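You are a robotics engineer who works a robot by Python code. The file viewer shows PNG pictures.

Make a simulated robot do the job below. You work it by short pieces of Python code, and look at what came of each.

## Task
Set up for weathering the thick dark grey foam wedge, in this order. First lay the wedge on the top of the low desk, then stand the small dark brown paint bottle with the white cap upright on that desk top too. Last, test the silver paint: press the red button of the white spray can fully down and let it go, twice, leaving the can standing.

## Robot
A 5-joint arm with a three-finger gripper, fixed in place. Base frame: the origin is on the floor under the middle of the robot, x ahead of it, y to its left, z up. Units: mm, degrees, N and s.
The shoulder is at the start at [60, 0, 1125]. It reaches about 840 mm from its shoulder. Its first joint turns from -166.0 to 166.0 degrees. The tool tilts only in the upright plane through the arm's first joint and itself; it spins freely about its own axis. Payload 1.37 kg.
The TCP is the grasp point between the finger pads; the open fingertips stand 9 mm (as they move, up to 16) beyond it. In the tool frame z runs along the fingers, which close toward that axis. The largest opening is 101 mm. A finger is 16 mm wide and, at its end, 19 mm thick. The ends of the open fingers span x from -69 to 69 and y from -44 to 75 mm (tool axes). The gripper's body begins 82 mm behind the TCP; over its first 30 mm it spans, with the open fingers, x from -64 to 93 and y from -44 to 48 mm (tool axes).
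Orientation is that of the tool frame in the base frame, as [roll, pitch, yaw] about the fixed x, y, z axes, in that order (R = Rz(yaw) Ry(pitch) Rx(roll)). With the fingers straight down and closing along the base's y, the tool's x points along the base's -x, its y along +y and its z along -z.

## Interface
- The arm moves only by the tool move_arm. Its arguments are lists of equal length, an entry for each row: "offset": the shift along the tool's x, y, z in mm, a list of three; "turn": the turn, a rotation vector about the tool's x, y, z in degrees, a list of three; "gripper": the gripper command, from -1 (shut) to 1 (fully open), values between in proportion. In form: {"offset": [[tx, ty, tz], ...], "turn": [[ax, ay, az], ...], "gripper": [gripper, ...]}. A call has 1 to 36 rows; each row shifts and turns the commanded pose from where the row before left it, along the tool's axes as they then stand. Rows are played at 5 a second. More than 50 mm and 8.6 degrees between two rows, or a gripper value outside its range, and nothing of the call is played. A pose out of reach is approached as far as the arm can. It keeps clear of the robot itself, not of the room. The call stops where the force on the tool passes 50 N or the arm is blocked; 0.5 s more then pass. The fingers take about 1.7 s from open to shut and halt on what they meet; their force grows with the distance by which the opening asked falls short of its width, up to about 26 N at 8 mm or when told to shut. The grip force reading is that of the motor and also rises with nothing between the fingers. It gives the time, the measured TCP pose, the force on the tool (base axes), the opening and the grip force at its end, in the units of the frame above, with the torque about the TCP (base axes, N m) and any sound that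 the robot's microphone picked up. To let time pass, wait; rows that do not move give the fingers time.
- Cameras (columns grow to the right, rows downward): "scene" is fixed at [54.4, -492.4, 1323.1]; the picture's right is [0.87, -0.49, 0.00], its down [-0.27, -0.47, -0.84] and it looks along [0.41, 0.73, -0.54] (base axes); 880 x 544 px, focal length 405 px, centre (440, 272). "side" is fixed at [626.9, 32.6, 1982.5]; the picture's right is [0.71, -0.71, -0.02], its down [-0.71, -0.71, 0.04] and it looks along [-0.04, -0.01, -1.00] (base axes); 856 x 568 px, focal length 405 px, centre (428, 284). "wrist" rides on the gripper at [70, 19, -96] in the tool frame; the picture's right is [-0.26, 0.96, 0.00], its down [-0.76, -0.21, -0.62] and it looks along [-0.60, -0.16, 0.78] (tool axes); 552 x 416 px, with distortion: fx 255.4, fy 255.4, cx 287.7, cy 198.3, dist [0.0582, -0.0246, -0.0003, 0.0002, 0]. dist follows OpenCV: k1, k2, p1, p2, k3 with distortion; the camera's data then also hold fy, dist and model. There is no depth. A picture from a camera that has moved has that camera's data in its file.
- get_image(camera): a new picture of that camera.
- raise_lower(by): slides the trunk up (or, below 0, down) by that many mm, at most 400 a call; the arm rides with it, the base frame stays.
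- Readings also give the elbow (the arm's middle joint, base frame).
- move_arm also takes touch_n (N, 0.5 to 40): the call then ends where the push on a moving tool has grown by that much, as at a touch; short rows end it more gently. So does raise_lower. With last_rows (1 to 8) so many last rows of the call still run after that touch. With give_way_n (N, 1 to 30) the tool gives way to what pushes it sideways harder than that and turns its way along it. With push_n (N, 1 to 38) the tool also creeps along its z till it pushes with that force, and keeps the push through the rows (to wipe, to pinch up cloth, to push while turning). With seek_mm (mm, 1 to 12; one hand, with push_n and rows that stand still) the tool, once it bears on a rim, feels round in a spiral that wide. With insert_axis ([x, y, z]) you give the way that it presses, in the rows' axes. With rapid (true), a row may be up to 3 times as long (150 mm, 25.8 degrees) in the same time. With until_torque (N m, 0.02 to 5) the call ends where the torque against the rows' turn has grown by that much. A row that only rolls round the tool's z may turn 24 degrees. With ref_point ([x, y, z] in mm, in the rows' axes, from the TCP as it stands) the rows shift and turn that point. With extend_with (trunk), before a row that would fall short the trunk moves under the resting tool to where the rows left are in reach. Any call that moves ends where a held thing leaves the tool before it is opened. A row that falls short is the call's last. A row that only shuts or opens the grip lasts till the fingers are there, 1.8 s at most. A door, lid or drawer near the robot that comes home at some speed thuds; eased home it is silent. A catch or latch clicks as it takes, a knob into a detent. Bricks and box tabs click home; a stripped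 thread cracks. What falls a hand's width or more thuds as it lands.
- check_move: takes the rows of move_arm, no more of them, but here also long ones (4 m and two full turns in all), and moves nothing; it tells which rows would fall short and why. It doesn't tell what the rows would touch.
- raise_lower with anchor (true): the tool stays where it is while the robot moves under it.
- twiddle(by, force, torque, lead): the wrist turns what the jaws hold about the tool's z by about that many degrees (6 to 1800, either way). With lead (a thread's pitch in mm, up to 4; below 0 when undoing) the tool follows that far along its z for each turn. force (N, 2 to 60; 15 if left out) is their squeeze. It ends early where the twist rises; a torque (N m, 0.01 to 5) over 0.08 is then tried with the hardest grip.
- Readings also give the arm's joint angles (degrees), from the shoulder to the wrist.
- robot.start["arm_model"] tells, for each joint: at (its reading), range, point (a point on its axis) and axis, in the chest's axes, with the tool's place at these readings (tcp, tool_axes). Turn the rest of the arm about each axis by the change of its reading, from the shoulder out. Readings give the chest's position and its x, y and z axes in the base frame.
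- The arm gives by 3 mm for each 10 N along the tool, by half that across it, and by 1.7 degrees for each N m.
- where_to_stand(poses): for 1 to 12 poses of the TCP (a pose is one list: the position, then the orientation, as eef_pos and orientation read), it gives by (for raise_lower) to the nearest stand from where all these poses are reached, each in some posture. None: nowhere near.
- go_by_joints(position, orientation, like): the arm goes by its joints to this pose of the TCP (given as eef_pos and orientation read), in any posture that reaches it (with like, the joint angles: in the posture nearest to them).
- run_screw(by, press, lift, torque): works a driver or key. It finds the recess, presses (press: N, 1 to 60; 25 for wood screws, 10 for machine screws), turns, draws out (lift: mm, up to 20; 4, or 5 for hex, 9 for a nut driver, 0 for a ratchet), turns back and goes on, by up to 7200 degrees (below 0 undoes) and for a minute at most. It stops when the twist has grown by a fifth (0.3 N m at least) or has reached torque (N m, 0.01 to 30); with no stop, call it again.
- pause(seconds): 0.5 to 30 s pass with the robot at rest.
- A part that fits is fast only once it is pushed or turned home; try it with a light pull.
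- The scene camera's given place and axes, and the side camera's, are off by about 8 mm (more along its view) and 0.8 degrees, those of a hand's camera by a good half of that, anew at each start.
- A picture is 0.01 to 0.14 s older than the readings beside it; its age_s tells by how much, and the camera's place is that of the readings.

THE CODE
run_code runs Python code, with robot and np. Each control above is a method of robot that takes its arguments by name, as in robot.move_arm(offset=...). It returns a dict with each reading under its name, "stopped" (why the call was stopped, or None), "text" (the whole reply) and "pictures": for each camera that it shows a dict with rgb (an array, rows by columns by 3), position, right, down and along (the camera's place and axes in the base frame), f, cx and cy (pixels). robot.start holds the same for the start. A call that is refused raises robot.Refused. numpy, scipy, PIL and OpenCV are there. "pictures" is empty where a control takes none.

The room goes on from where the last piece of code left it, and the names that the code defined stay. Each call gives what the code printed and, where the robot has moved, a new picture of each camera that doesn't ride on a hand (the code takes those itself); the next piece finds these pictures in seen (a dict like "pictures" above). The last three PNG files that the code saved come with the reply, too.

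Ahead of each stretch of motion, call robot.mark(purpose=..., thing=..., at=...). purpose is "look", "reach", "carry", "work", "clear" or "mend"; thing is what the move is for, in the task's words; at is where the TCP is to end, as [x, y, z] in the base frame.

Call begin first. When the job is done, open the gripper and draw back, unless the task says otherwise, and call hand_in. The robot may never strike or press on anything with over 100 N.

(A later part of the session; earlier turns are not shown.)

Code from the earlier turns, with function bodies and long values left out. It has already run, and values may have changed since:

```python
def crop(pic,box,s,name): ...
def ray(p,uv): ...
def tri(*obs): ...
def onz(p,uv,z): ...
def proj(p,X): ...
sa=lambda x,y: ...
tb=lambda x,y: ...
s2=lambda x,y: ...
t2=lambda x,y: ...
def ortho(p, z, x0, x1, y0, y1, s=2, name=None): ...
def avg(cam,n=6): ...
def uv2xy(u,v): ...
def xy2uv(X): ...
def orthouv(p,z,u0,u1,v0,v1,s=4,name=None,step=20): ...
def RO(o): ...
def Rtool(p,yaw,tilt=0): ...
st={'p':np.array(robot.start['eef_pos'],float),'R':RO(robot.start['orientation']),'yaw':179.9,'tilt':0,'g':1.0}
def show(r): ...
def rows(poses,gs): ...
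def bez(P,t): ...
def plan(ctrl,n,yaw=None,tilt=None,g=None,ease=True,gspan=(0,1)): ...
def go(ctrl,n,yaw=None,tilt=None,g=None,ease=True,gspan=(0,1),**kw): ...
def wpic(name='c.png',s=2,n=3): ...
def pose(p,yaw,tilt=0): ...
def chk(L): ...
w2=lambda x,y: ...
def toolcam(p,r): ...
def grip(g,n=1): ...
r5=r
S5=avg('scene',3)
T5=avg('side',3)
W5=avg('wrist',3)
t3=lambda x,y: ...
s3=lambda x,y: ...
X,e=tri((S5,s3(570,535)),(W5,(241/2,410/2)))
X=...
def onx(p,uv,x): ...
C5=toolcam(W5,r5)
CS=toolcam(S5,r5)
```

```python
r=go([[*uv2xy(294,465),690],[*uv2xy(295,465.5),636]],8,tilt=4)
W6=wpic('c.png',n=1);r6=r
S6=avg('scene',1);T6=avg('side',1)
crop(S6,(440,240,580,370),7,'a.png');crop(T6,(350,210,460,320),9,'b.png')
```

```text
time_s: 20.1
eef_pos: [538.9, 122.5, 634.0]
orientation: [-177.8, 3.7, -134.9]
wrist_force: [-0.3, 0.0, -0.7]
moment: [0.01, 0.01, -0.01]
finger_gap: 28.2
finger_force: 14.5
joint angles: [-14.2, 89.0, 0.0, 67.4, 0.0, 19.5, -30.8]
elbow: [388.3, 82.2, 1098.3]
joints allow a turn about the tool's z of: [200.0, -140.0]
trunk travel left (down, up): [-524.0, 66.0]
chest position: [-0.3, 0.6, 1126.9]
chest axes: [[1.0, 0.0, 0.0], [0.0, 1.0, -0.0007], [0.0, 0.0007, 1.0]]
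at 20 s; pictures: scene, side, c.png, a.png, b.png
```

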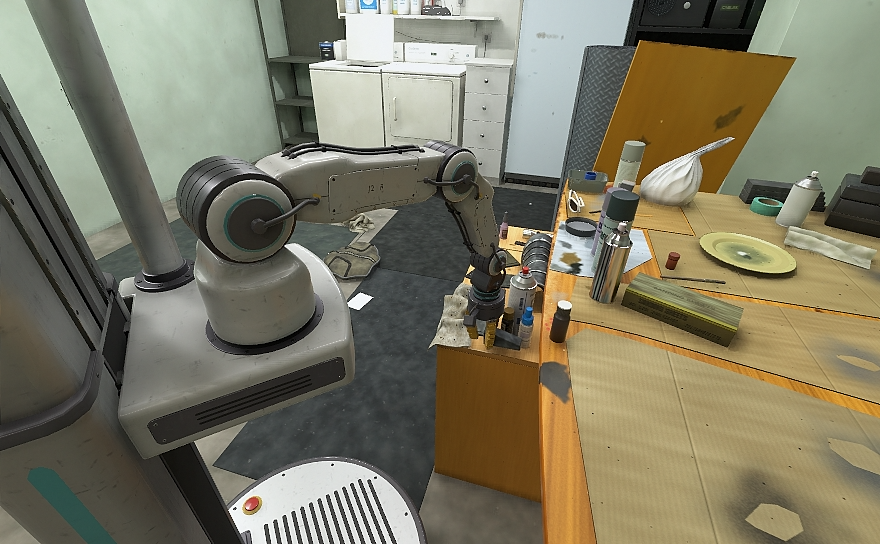

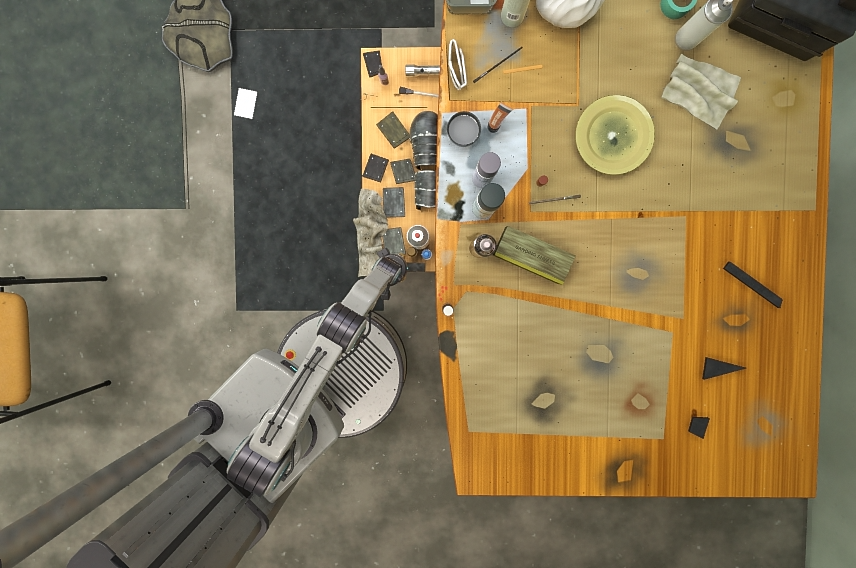

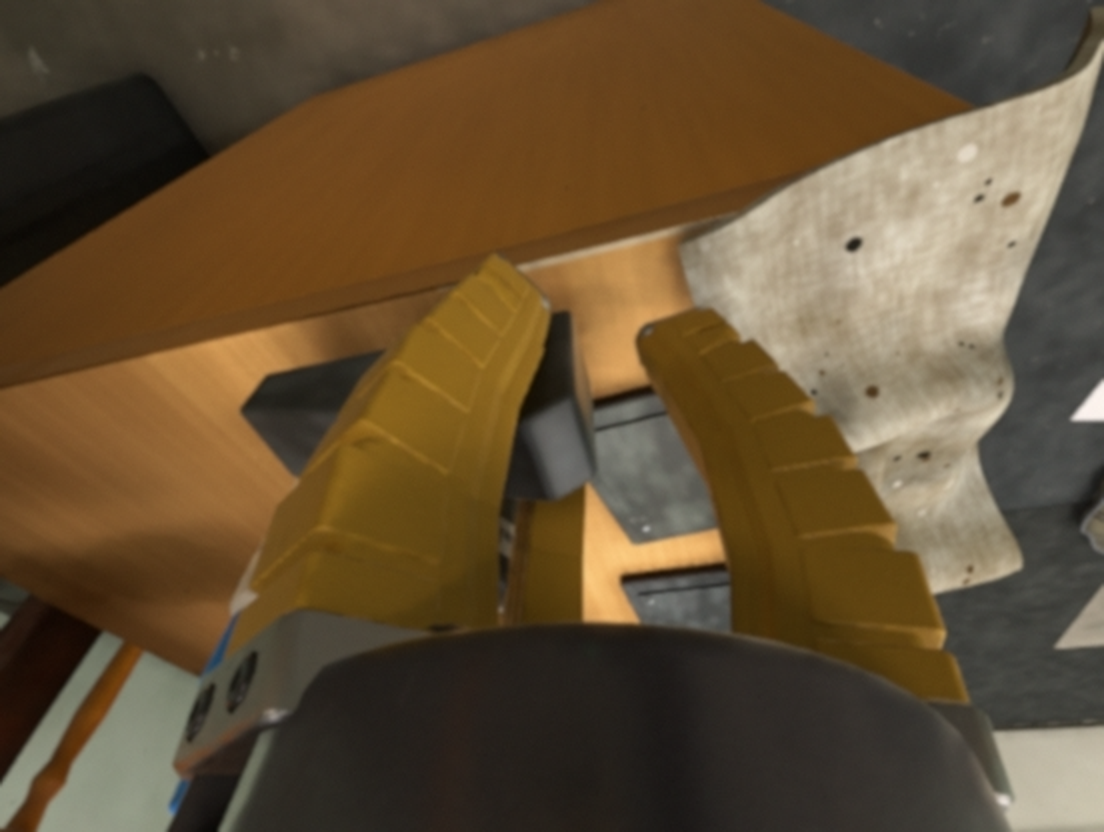

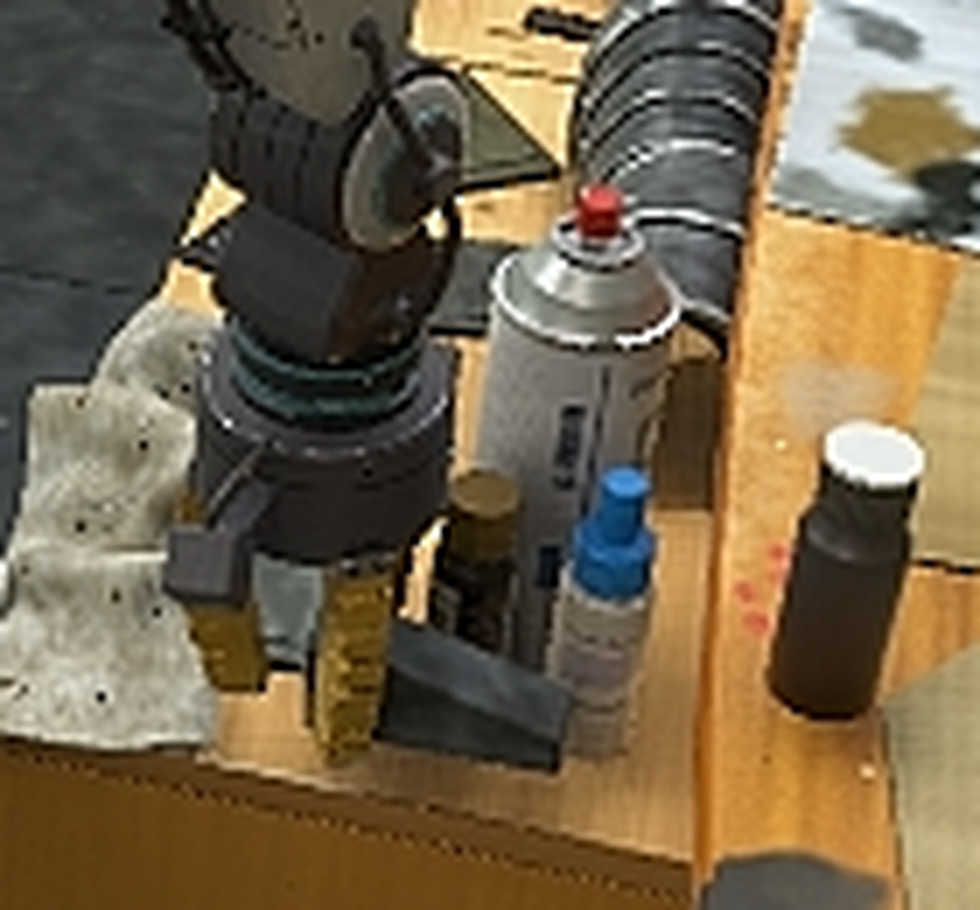

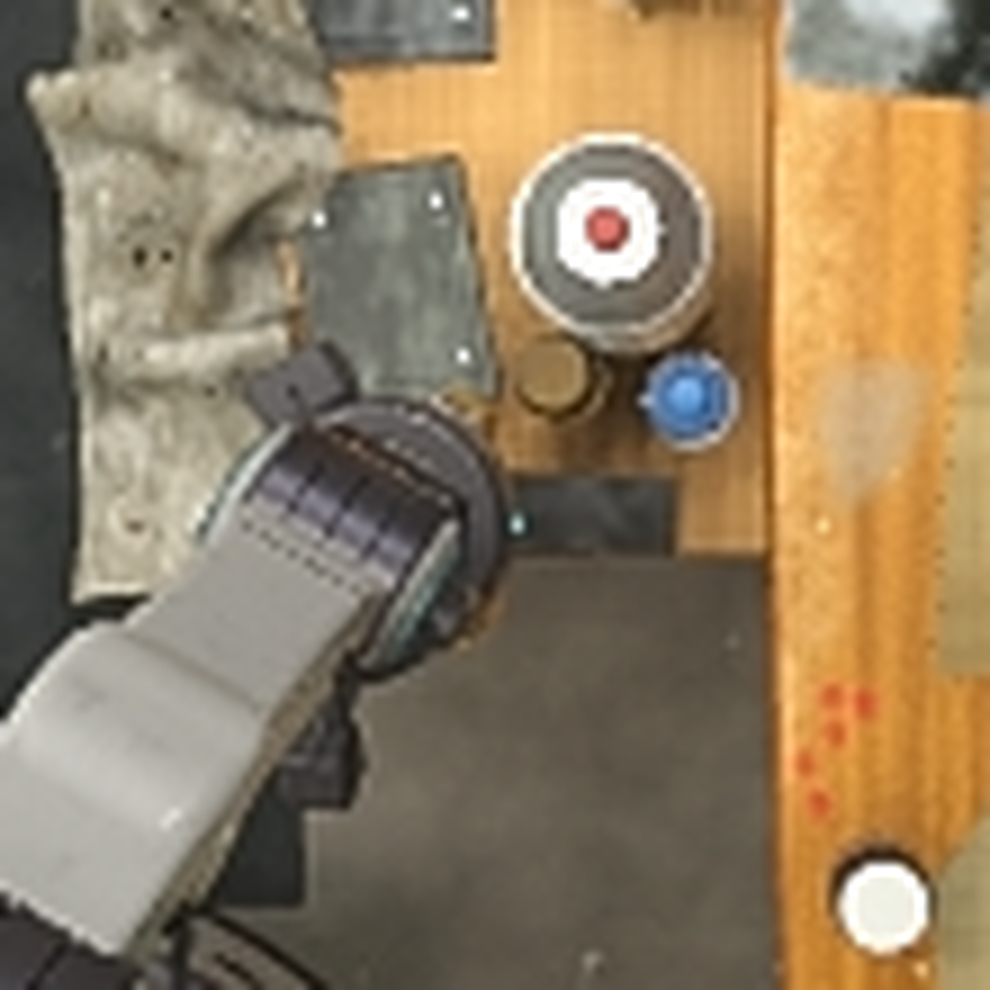

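```python
a=uv2xy(298.5,467.5)
r=go([[*a,630],[*a,626],[*a,608]],10,ease=False,touch_n=2.5)
W7=wpic('c.png',n=1);r7=r
T7=avg('side',1);crop(T7,(350,210,460,320),9,'b.png')
```

```text
time_s: 22.3
eef_pos: [542.5, 120.0, 616.5]
orientation: [-177.8, 3.5, -134.8]
wrist_force: [0.2, 0.4, 0.3]
moment: [-0.01, -0.03, -0.04]
finger_gap: 28.3
finger_force: 14.8
joint angles: [-14.0, 92.7, 0.0, 62.1, 0.0, 21.1, -31.1]
elbow: [387.0, 80.7, 1075.4]
joints allow a turn about the tool's z of: [200.0, -140.0]
trunk travel left (down, up): [-524.0, 66.0]
chest position: [-0.3, 0.6, 1126.9]
chest axes: [[1.0, 0.0, 0.0], [0.0, 1.0, -0.0007], [0.0, 0.0007, 1.0]]
stopped in row 8: the force on the tool changed by as much as was asked; the commanded pose now lies on the row's line, as far along as the tool got
at 22 s; pictures: scene, side, c.png, b.png
```

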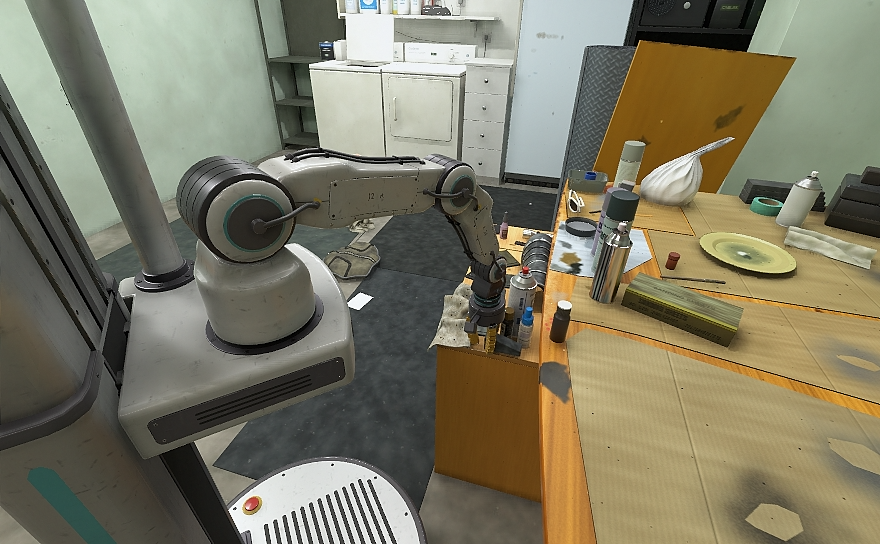

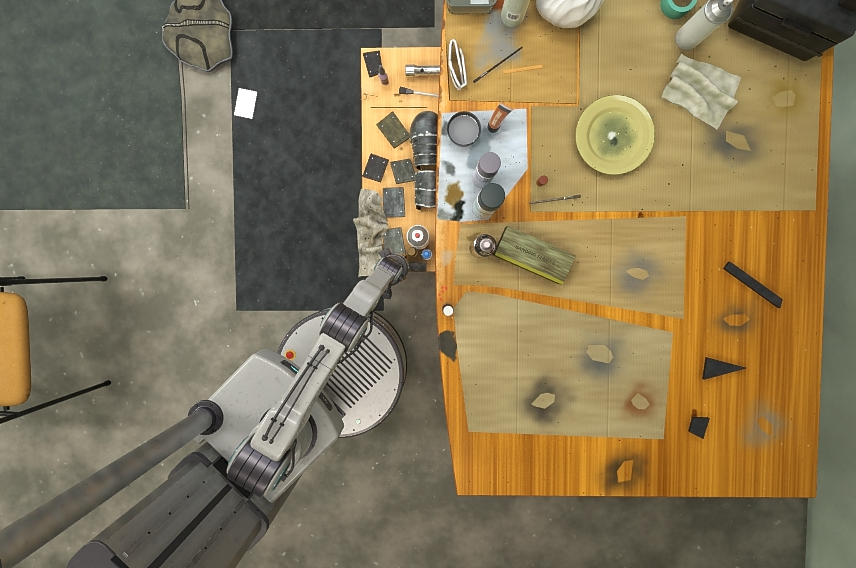

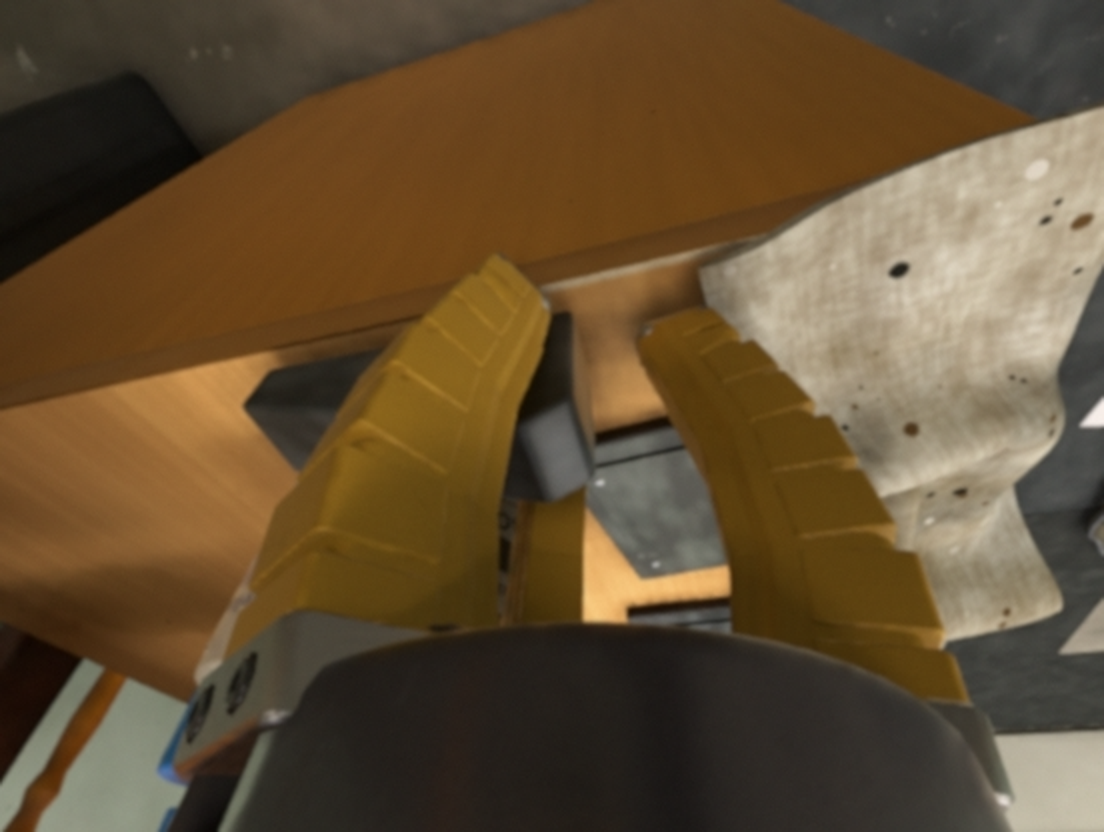

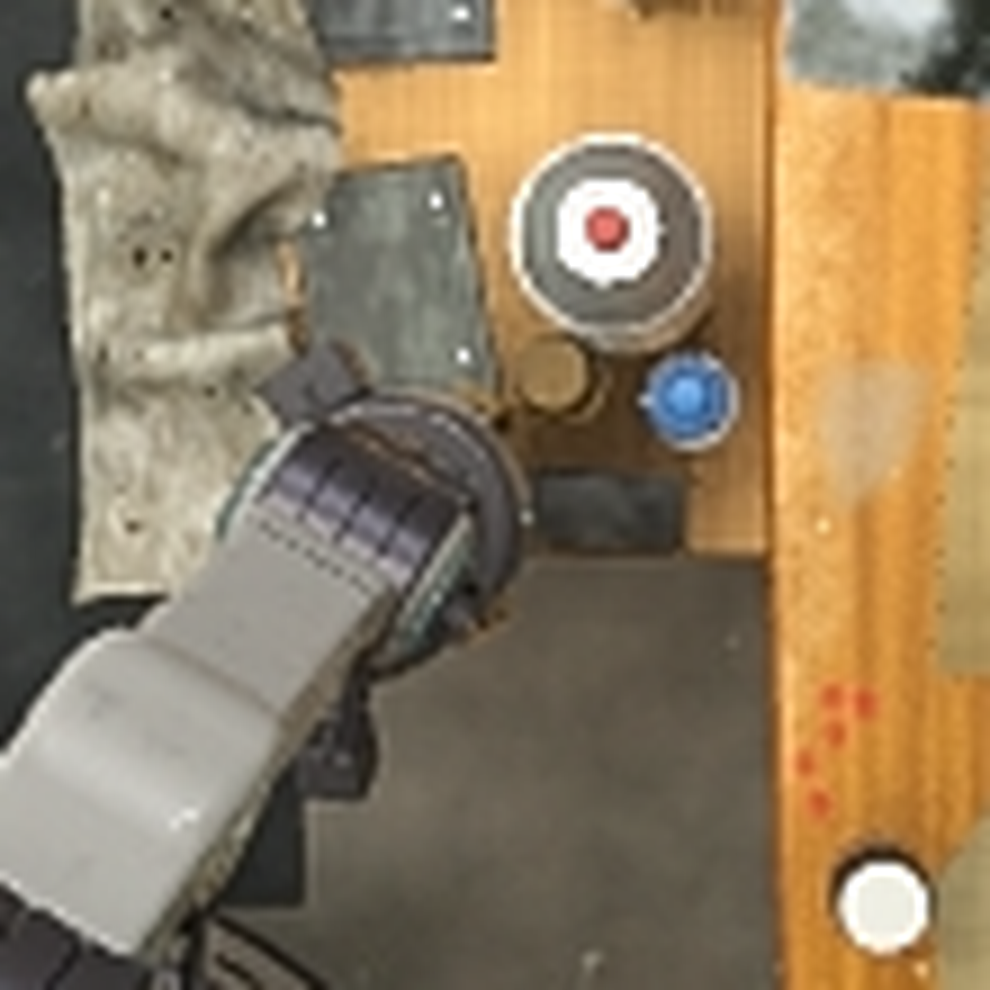

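```python
st['p']=np.array([*a,618.])
robot.mark(purpose='clear',thing='thick dark grey foam wedge',at=[*uv2xy(290,464),720])
r=grip(-.17,1)
r=go([[*uv2xy(293,467),660],[*uv2xy(290,464),720]],6)
robot.mark(purpose='reach',thing='small dark brown paint bottle with the white cap',at=[566,-74,828])
ctrl=[[525,115,860],[545,-20,960],[566,-74,950],[566,-74,890]]
ps,_,_,_=plan(ctrl,15,yaw=212,tilt=0)
for p,R in ps: print(p.round(),xy2uv(p))
r=go(ctrl,15,yaw=212,tilt=0,g=.25,gspan=(.2,.9))
W8=wpic('c.png',n=1);r8=r
S8=avg('scene',1);T8=avg('side',1)
crop(S8,(440,240,600,380),6,'a.png');crop(T8,(350,210,460,320),9,'b.png')
```

```text
time_s: 23.1
eef_pos: [542.6, 119.0, 616.4]
orientation: [-177.8, 3.5, -134.8]
wrist_force: [-0.1, -0.1, -0.2]
mean force: [-0.03, -0.22, -0.18]
moment: [0.01, -0.04, 0.01]
finger_gap: 40.7
finger_force: 3.8
joint angles: [-13.9, 92.7, 0.0, 61.9, 0.0, 21.2, -31.1]
elbow: [383.0, 81.8, 1071.5]
joints allow a turn about the tool's z of: [200.0, -140.0]
trunk travel left (down, up): [-524.0, 66.0]
chest position: [-0.3, 0.5, 1126.9]
chest axes: [[1.0, 0.0, 0.0], [0.0, 1.0, -0.0007], [0.0, 0.0007, 1.0]]
time_s: 24.9
eef_pos: [533.2, 121.8, 720.2]
orientation: [-177.9, 3.6, -134.9]
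wrist_force: [0.5, -0.3, -0.9]
moment: [-0.03, -0.01, 0.0]
finger_gap: 40.7
finger_force: 2.5
joint angles: [-14.5, 74.5, 0.0, 82.0, 0.0, 19.2, -30.6]
elbow: [385.5, 84.7, 1180.9]
joints allow a turn about the tool's z of: [200.0, -140.0]
trunk travel left (down, up): [-524.0, 66.0]
chest position: [-0.3, 0.6, 1126.9]
chest axes: [[1.0, 0.0, 0.0], [0.0, 1.0, -0.0007], [0.0, 0.0007, 1.0]]
[533. 123. 724.] [290.  463.6]
[532. 121. 737.] [290.6 462.2]
[532. 118. 756.] [292.6 459.3]
[531. 111. 779.] [297.3 454.3]
[532. 100. 806.] [305.5 446.8]
[533.  84. 834.] [317.6 436.7]
[536.  64. 861.] [333.5 424.3]
[539.  41. 886.] [352.7 410.2]
[544.  15. 907.] [374.4 395.1]
[550. -13. 923.] [397.9 379.6]
[556. -40. 930.] [421.7 364.8]
[562. -63. 923.] [441.8 353.3]
[565. -72. 907.] [450.7 348.8]
[566. -74. 894.] [452.4 347.9]
[566. -74. 890.] [452.5 347.9]
time_s: 28.3
eef_pos: [567.4, -73.4, 887.1]
orientation: [-180.0, -0.1, -147.8]
wrist_force: [-0.3, 0.3, -0.3]
moment: [-0.01, 0.03, 0.0]
finger_gap: 60.0
finger_force: 2.3
joint angles: [8.3, 56.4, 0.0, 78.3, 0.0, 45.4, -40.4]
elbow: [356.7, -42.8, 1284.0]
joints allow a turn about the tool's z of: [210.0, -130.0]
trunk travel left (down, up): [-524.0, 66.0]
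chest position: [0.2, -0.2, 1126.0]
chest axes: [[1.0, 0.0, -0.0002], [0.0, 1.0, -0.0002], [0.0002, 0.0002, 1.0]]
at 28 s; pictures: scene, side, c.png, a.png, b.png
```

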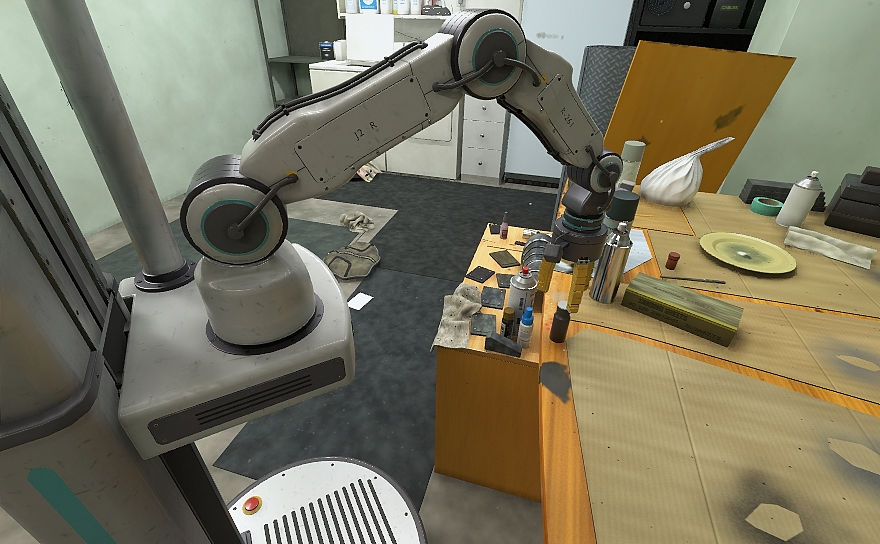

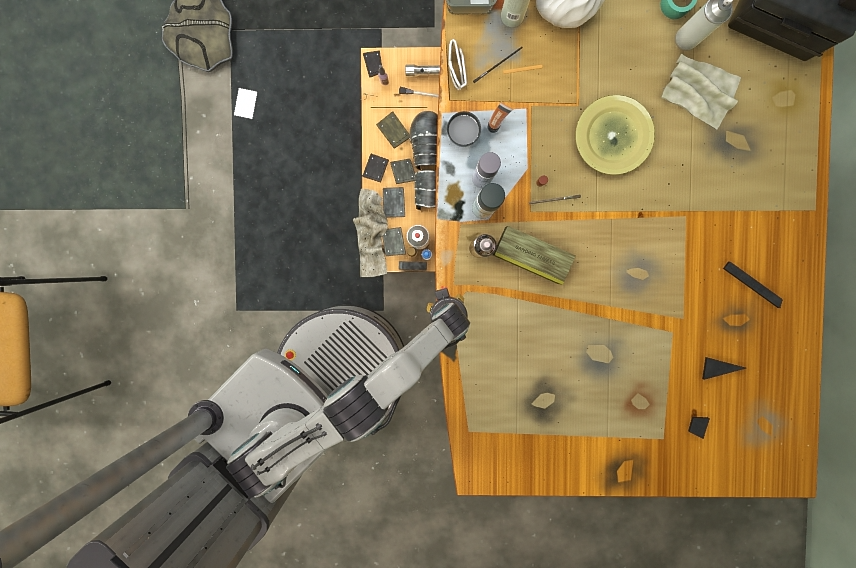

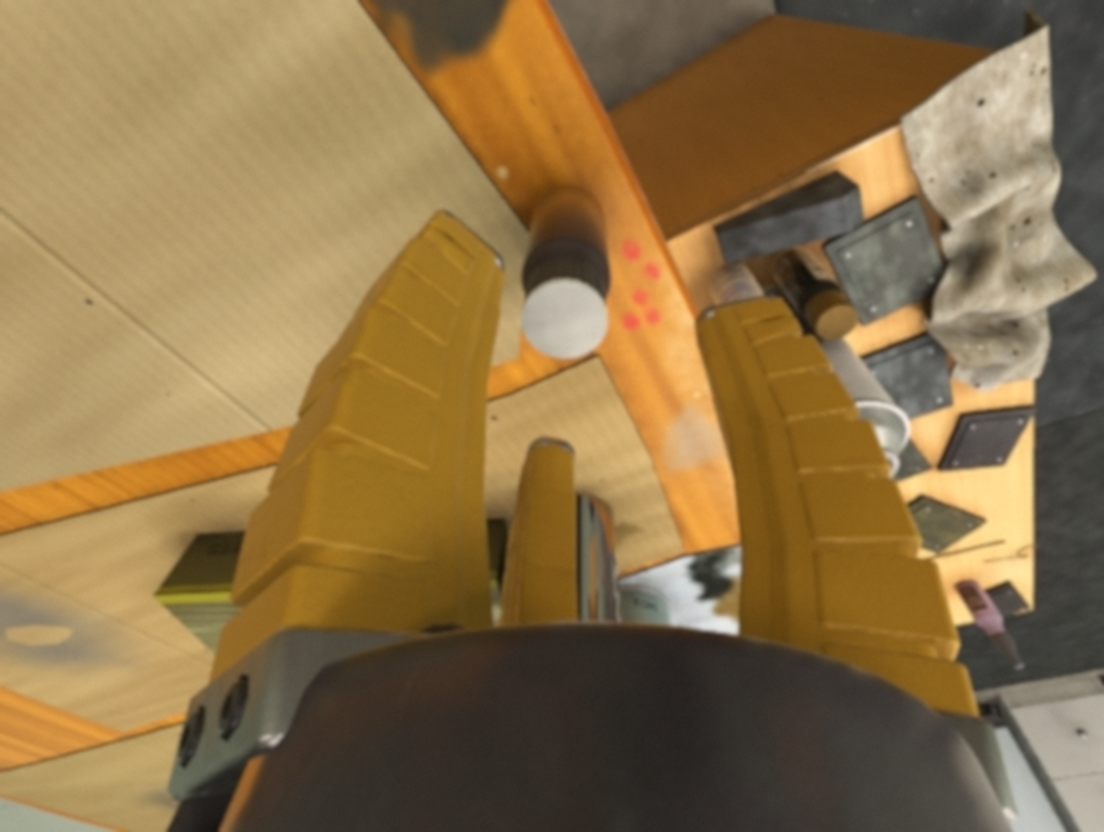

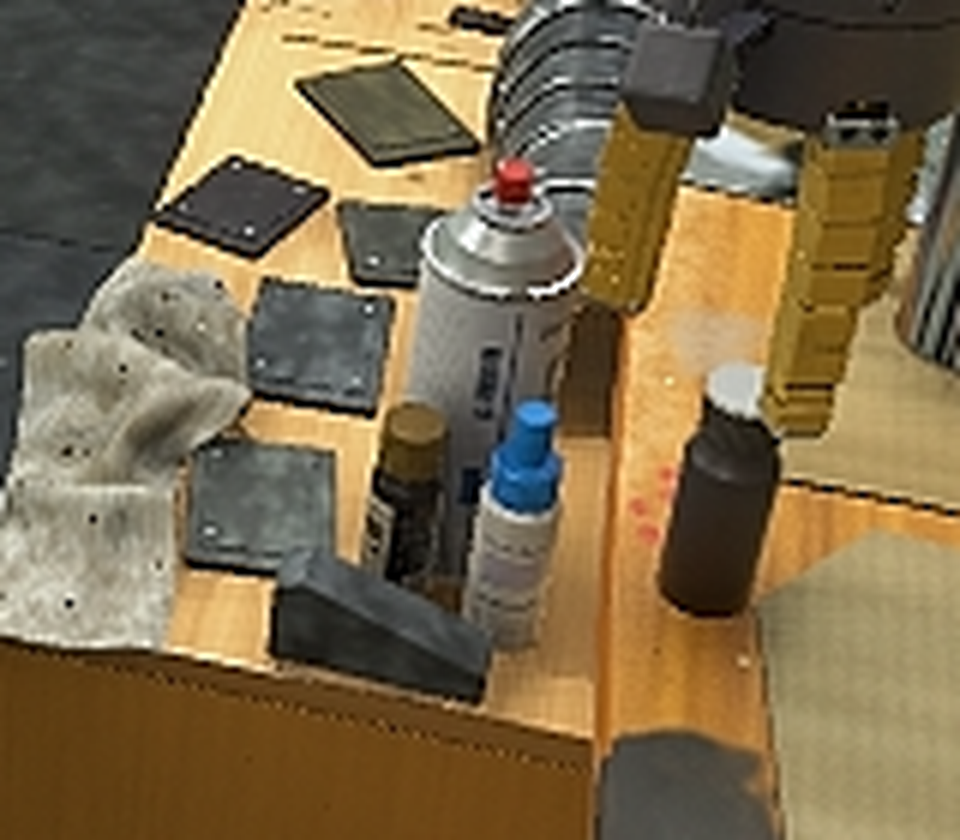

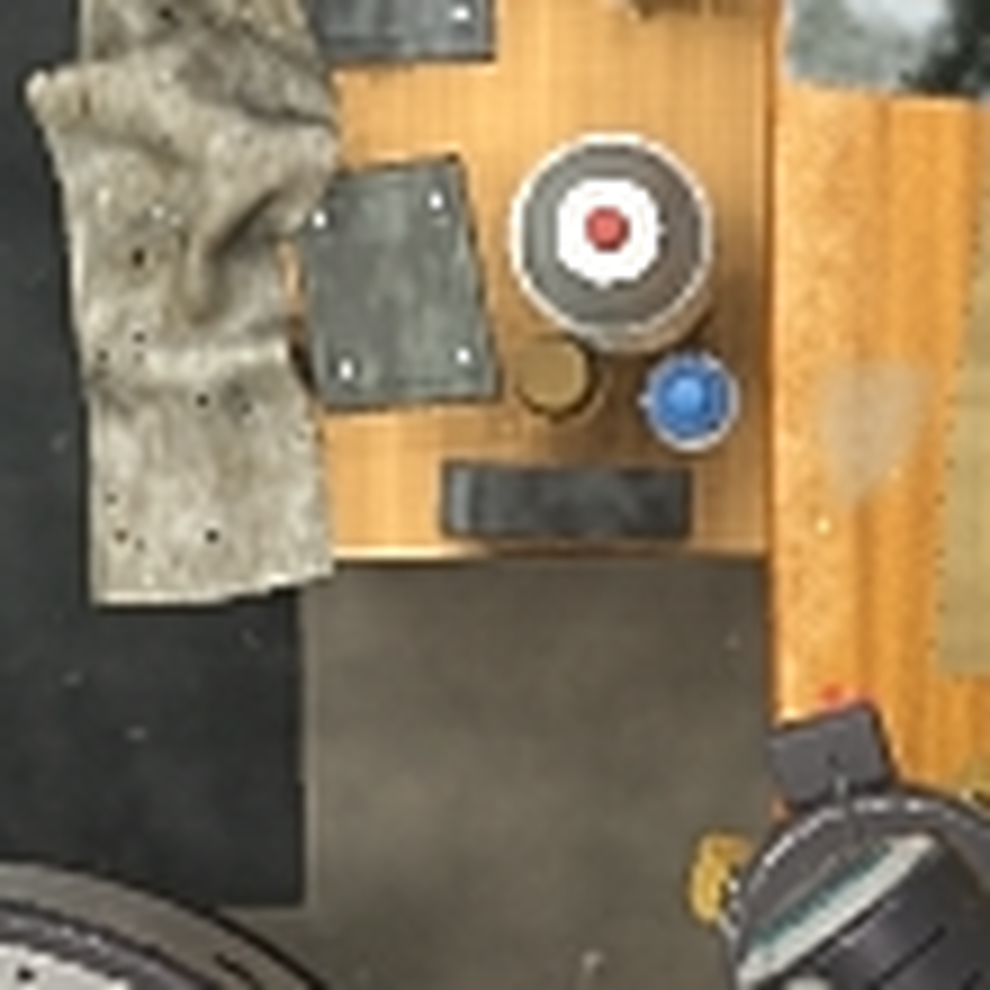

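```python
wp=lambda x,y:(x/2,y/2)
print(tri((W8,wp(565,317)),(T5,t3(884,906))),tri((W8,wp(565,317)),(T5,t3(884,906)),(S5,s3(875,452))))
for z in (852,856,860): print(onz(W8,wp(565,317),z), np.linalg.norm(onz(W8,wp(522,315),z)-onz(W8,wp(608,318),z)))
C8=toolcam(W8,r8)
for n,c in [('f210',(551,441)),('f90',(703,318)),('f-30',(500,262))]: print(n,onz(C8,wp(*c),10),onz(C8,wp(*c),14))
for n,c,z in [('cloth',(326,470),592),('cloth',(332,545),592),('plate',(380,408),592),('wedge end far',(443,462),630),('wedge end near',(444,536),630)]:
    X=onz(T8,t3(*c),z);print(n,X,xy2uv(X))
```

```text
(array([567.8, -75.8, 853.4]), [1.1, 1.1]) (array([567. , -75. , 853.1]), [2.1, 0.5, 2.2])
[569.  -76.6 852. ] 25.2970353994297
[566.8 -77.1 856. ] 24.47243347115281
[564.6 -77.7 860. ] 23.769728648009426
f210 [-24.  -14.4  10. ] [-27.6 -15.6  14. ]
f90 [ 4.7 32.4 10. ] [ 2.2 32.9 14. ]
f-30 [30.8 -9.2 10. ] [ 29.3 -10.3  14. ]
cloth [520.6 168.9 592. ] [248.7 487.6]
cloth [501.9 147.1 592. ] [250.9 458.9]
plate [551.9 170.9 592. ] [269.4 511.1]
wedge end far [556.4 136.5 630. ] [296.9 490. ]
wedge end near [537.2 116.8 630. ] [297.3 462.4]
at 28 s; pictures: none, as the robot has not moved
```

```python
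r=go([[566,-75,860],[566,-75,828]],6,g=0.0)
W9=robot.get_image(camera='wrist')['pictures']['wrist'];r9=r
r=grip(-.55,1)
W10=wpic('c.png',n=1);r10=r
crop(W9,(0,0,552,416),2,'b.png')
crop(avg('scene',1),(510,240,630,360),7,'a.png')
```

```text
time_s: 30.2
eef_pos: [566.6, -75.1, 827.1]
orientation: [179.9, -0.2, -147.8]
wrist_force: [-0.7, 0.3, -0.3]
moment: [0.03, 0.01, 0.01]
finger_gap: 49.3
finger_force: 3.0
joint angles: [8.4, 63.8, 0.0, 76.7, 0.0, 39.7, -40.6]
elbow: [375.6, -46.3, 1241.5]
joints allow a turn about the tool's z of: [210.0, -130.0]
trunk travel left (down, up): [-524.0, 66.0]
chest position: [0.2, -0.2, 1126.0]
chest axes: [[1.0, 0.0, -0.0001], [0.0, 1.0, -0.0002], [0.0001, 0.0002, 1.0]]
time_s: 35.4
eef_pos: [566.7, -74.5, 828.1]
orientation: [-180.0, -0.1, -147.8]
wrist_force: [0.1, -0.6, 2.5]
mean force: [-0.08, -0.61, 2.41]
moment: [-0.05, -0.05, 0.01]
finger_gap: 26.0
finger_force: 15.9
joint angles: [8.4, 63.7, 0.0, 76.9, 0.0, 39.5, -40.5]
elbow: [373.9, -44.1, 1242.5]
joints allow a turn about the tool's z of: [210.0, -130.0]
trunk travel left (down, up): [-524.0, 66.0]
chest position: [0.0, -0.2, 1126.0]
chest axes: [[1.0, 0.0, 0.0], [0.0, 1.0, -0.0002], [0.0, 0.0002, 1.0]]
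at 35 s; pictures: scene, side, c.png, b.png, a.png
```

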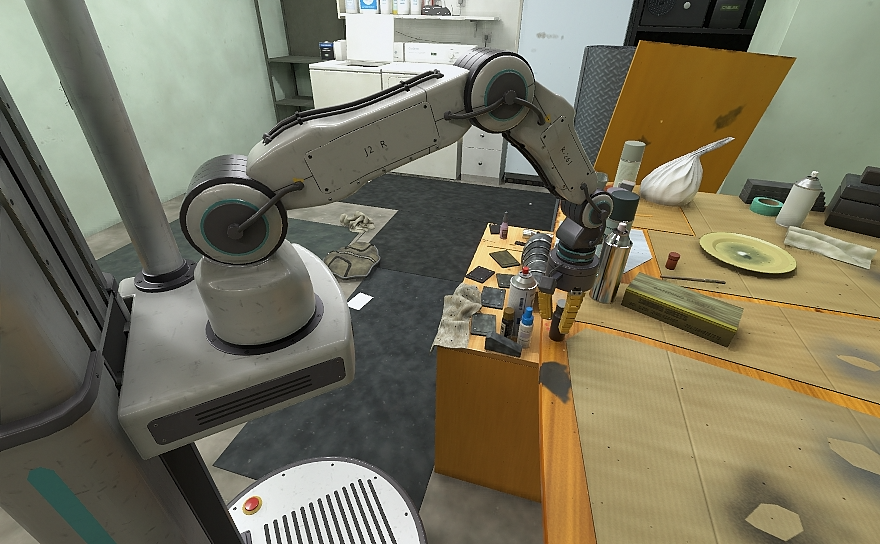

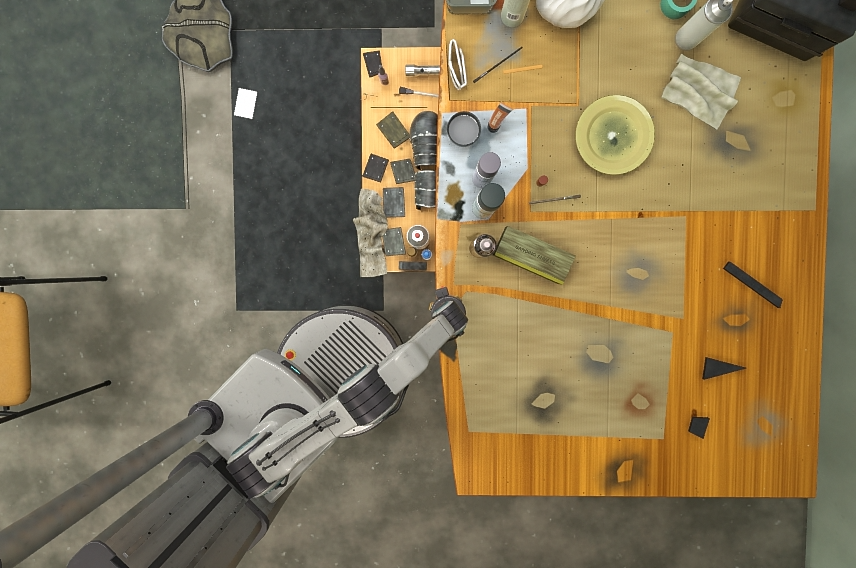

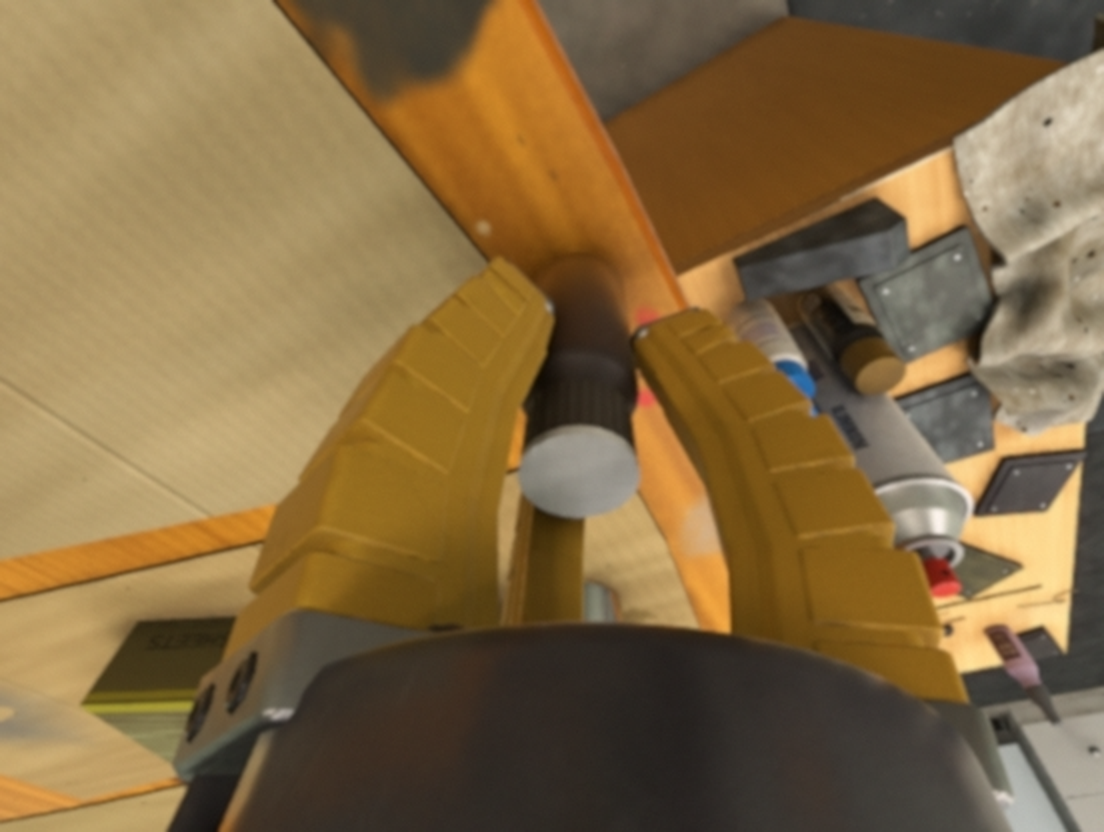

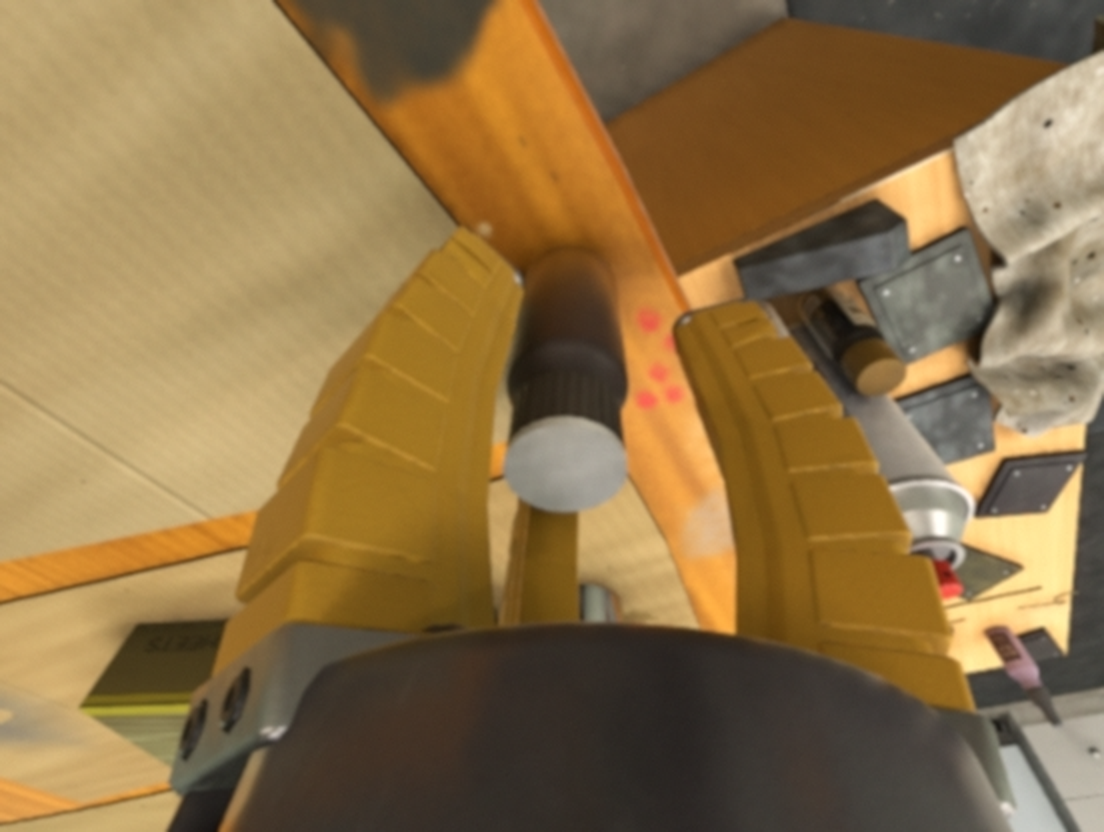

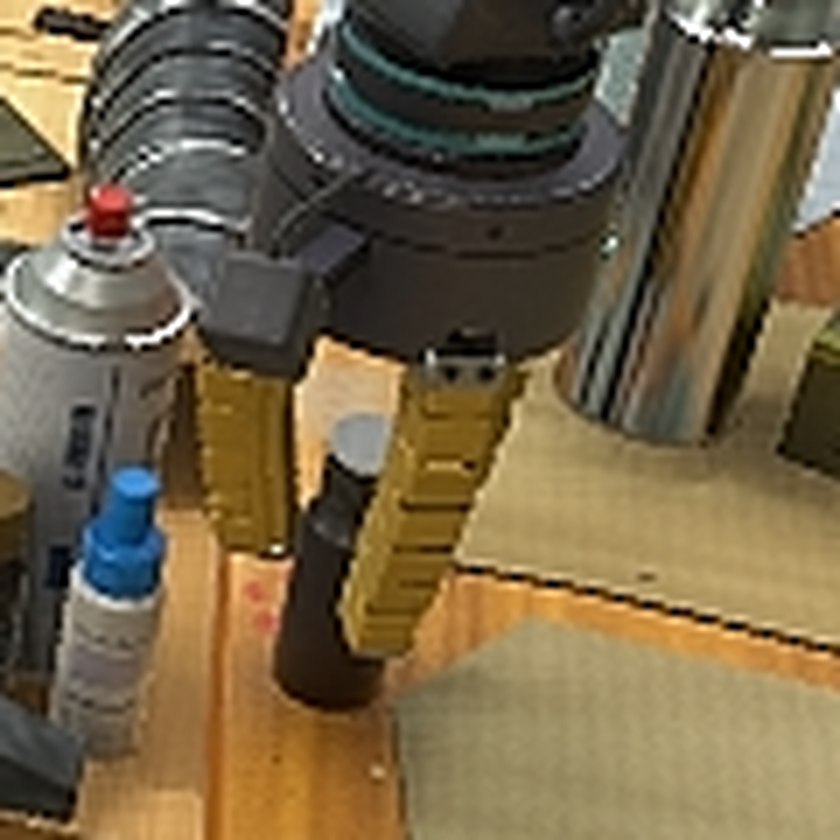

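```python
b=uv2xy(273,483)
robot.mark(purpose='carry',thing='small dark brown paint bottle with the white cap',at=[*b,650])
ctrl=[[566,-75,920],[545,-20,900],[*uv2xy(273,478),880],[*b,800],[*b,706]]
ps,_,_,_=plan(ctrl,18)
for p,R in ps: print(p.round(),xy2uv(p))
r=go(ctrl,18)
W11=wpic('c.png',n=1);r11=r
S11=avg('scene',1);T11=avg('side',1)
crop(S11,(440,240,580,370),7,'a.png');crop(T11,(350,210,460,320),9,'b.png')
```

```text
[566. -75. 831.] [453.2 347.2]
[566. -74. 841.] [452.8 347.4]
[565. -72. 856.] [450.4 348.6]
[563. -63. 873.] [442.5 353.1]
[558. -44. 886.] [425.7 363.7]
[553. -18. 889.] [403.7 378.6]
[548.  11. 886.] [380.2 395.5]
[544.  40. 878.] [356.4 413.2]
[541.  69. 865.] [333.6 431. ]
[538.  95. 848.] [313.  447.6]
[536. 117. 827.] [296.1 461.8]
[535. 133. 802.] [284.2 472.2]
[534. 142. 777.] [277.4 478.4]
[534. 146. 754.] [274.3 481.4]
[534. 148. 734.] [273.3 482.6]
[535. 148. 719.] [273.  482.9]
[535. 148. 709.] [273. 483.]
[535. 148. 706.] [273. 483.]
time_s: 39.4
eef_pos: [534.8, 148.9, 704.4]
orientation: [-180.0, -0.2, -147.8]
wrist_force: [0.1, 0.5, -0.6]
moment: [0.0, -0.02, 0.04]
finger_gap: 25.0
finger_force: 14.2
joint angles: [-17.3, 79.7, 0.0, 70.7, 0.0, 29.7, -14.7]
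elbow: [381.5, 103.0, 1153.4]
joints allow a turn about the tool's z of: [180.0, -150.0]
trunk travel left (down, up): [-524.0, 66.0]
chest position: [0.4, 0.9, 1124.9]
chest axes: [[1.0, 0.0, 0.0], [0.0, 1.0, -0.0007], [0.0, 0.0007, 1.0]]
at 39 s; pictures: scene, side, c.png, a.png, b.png
```

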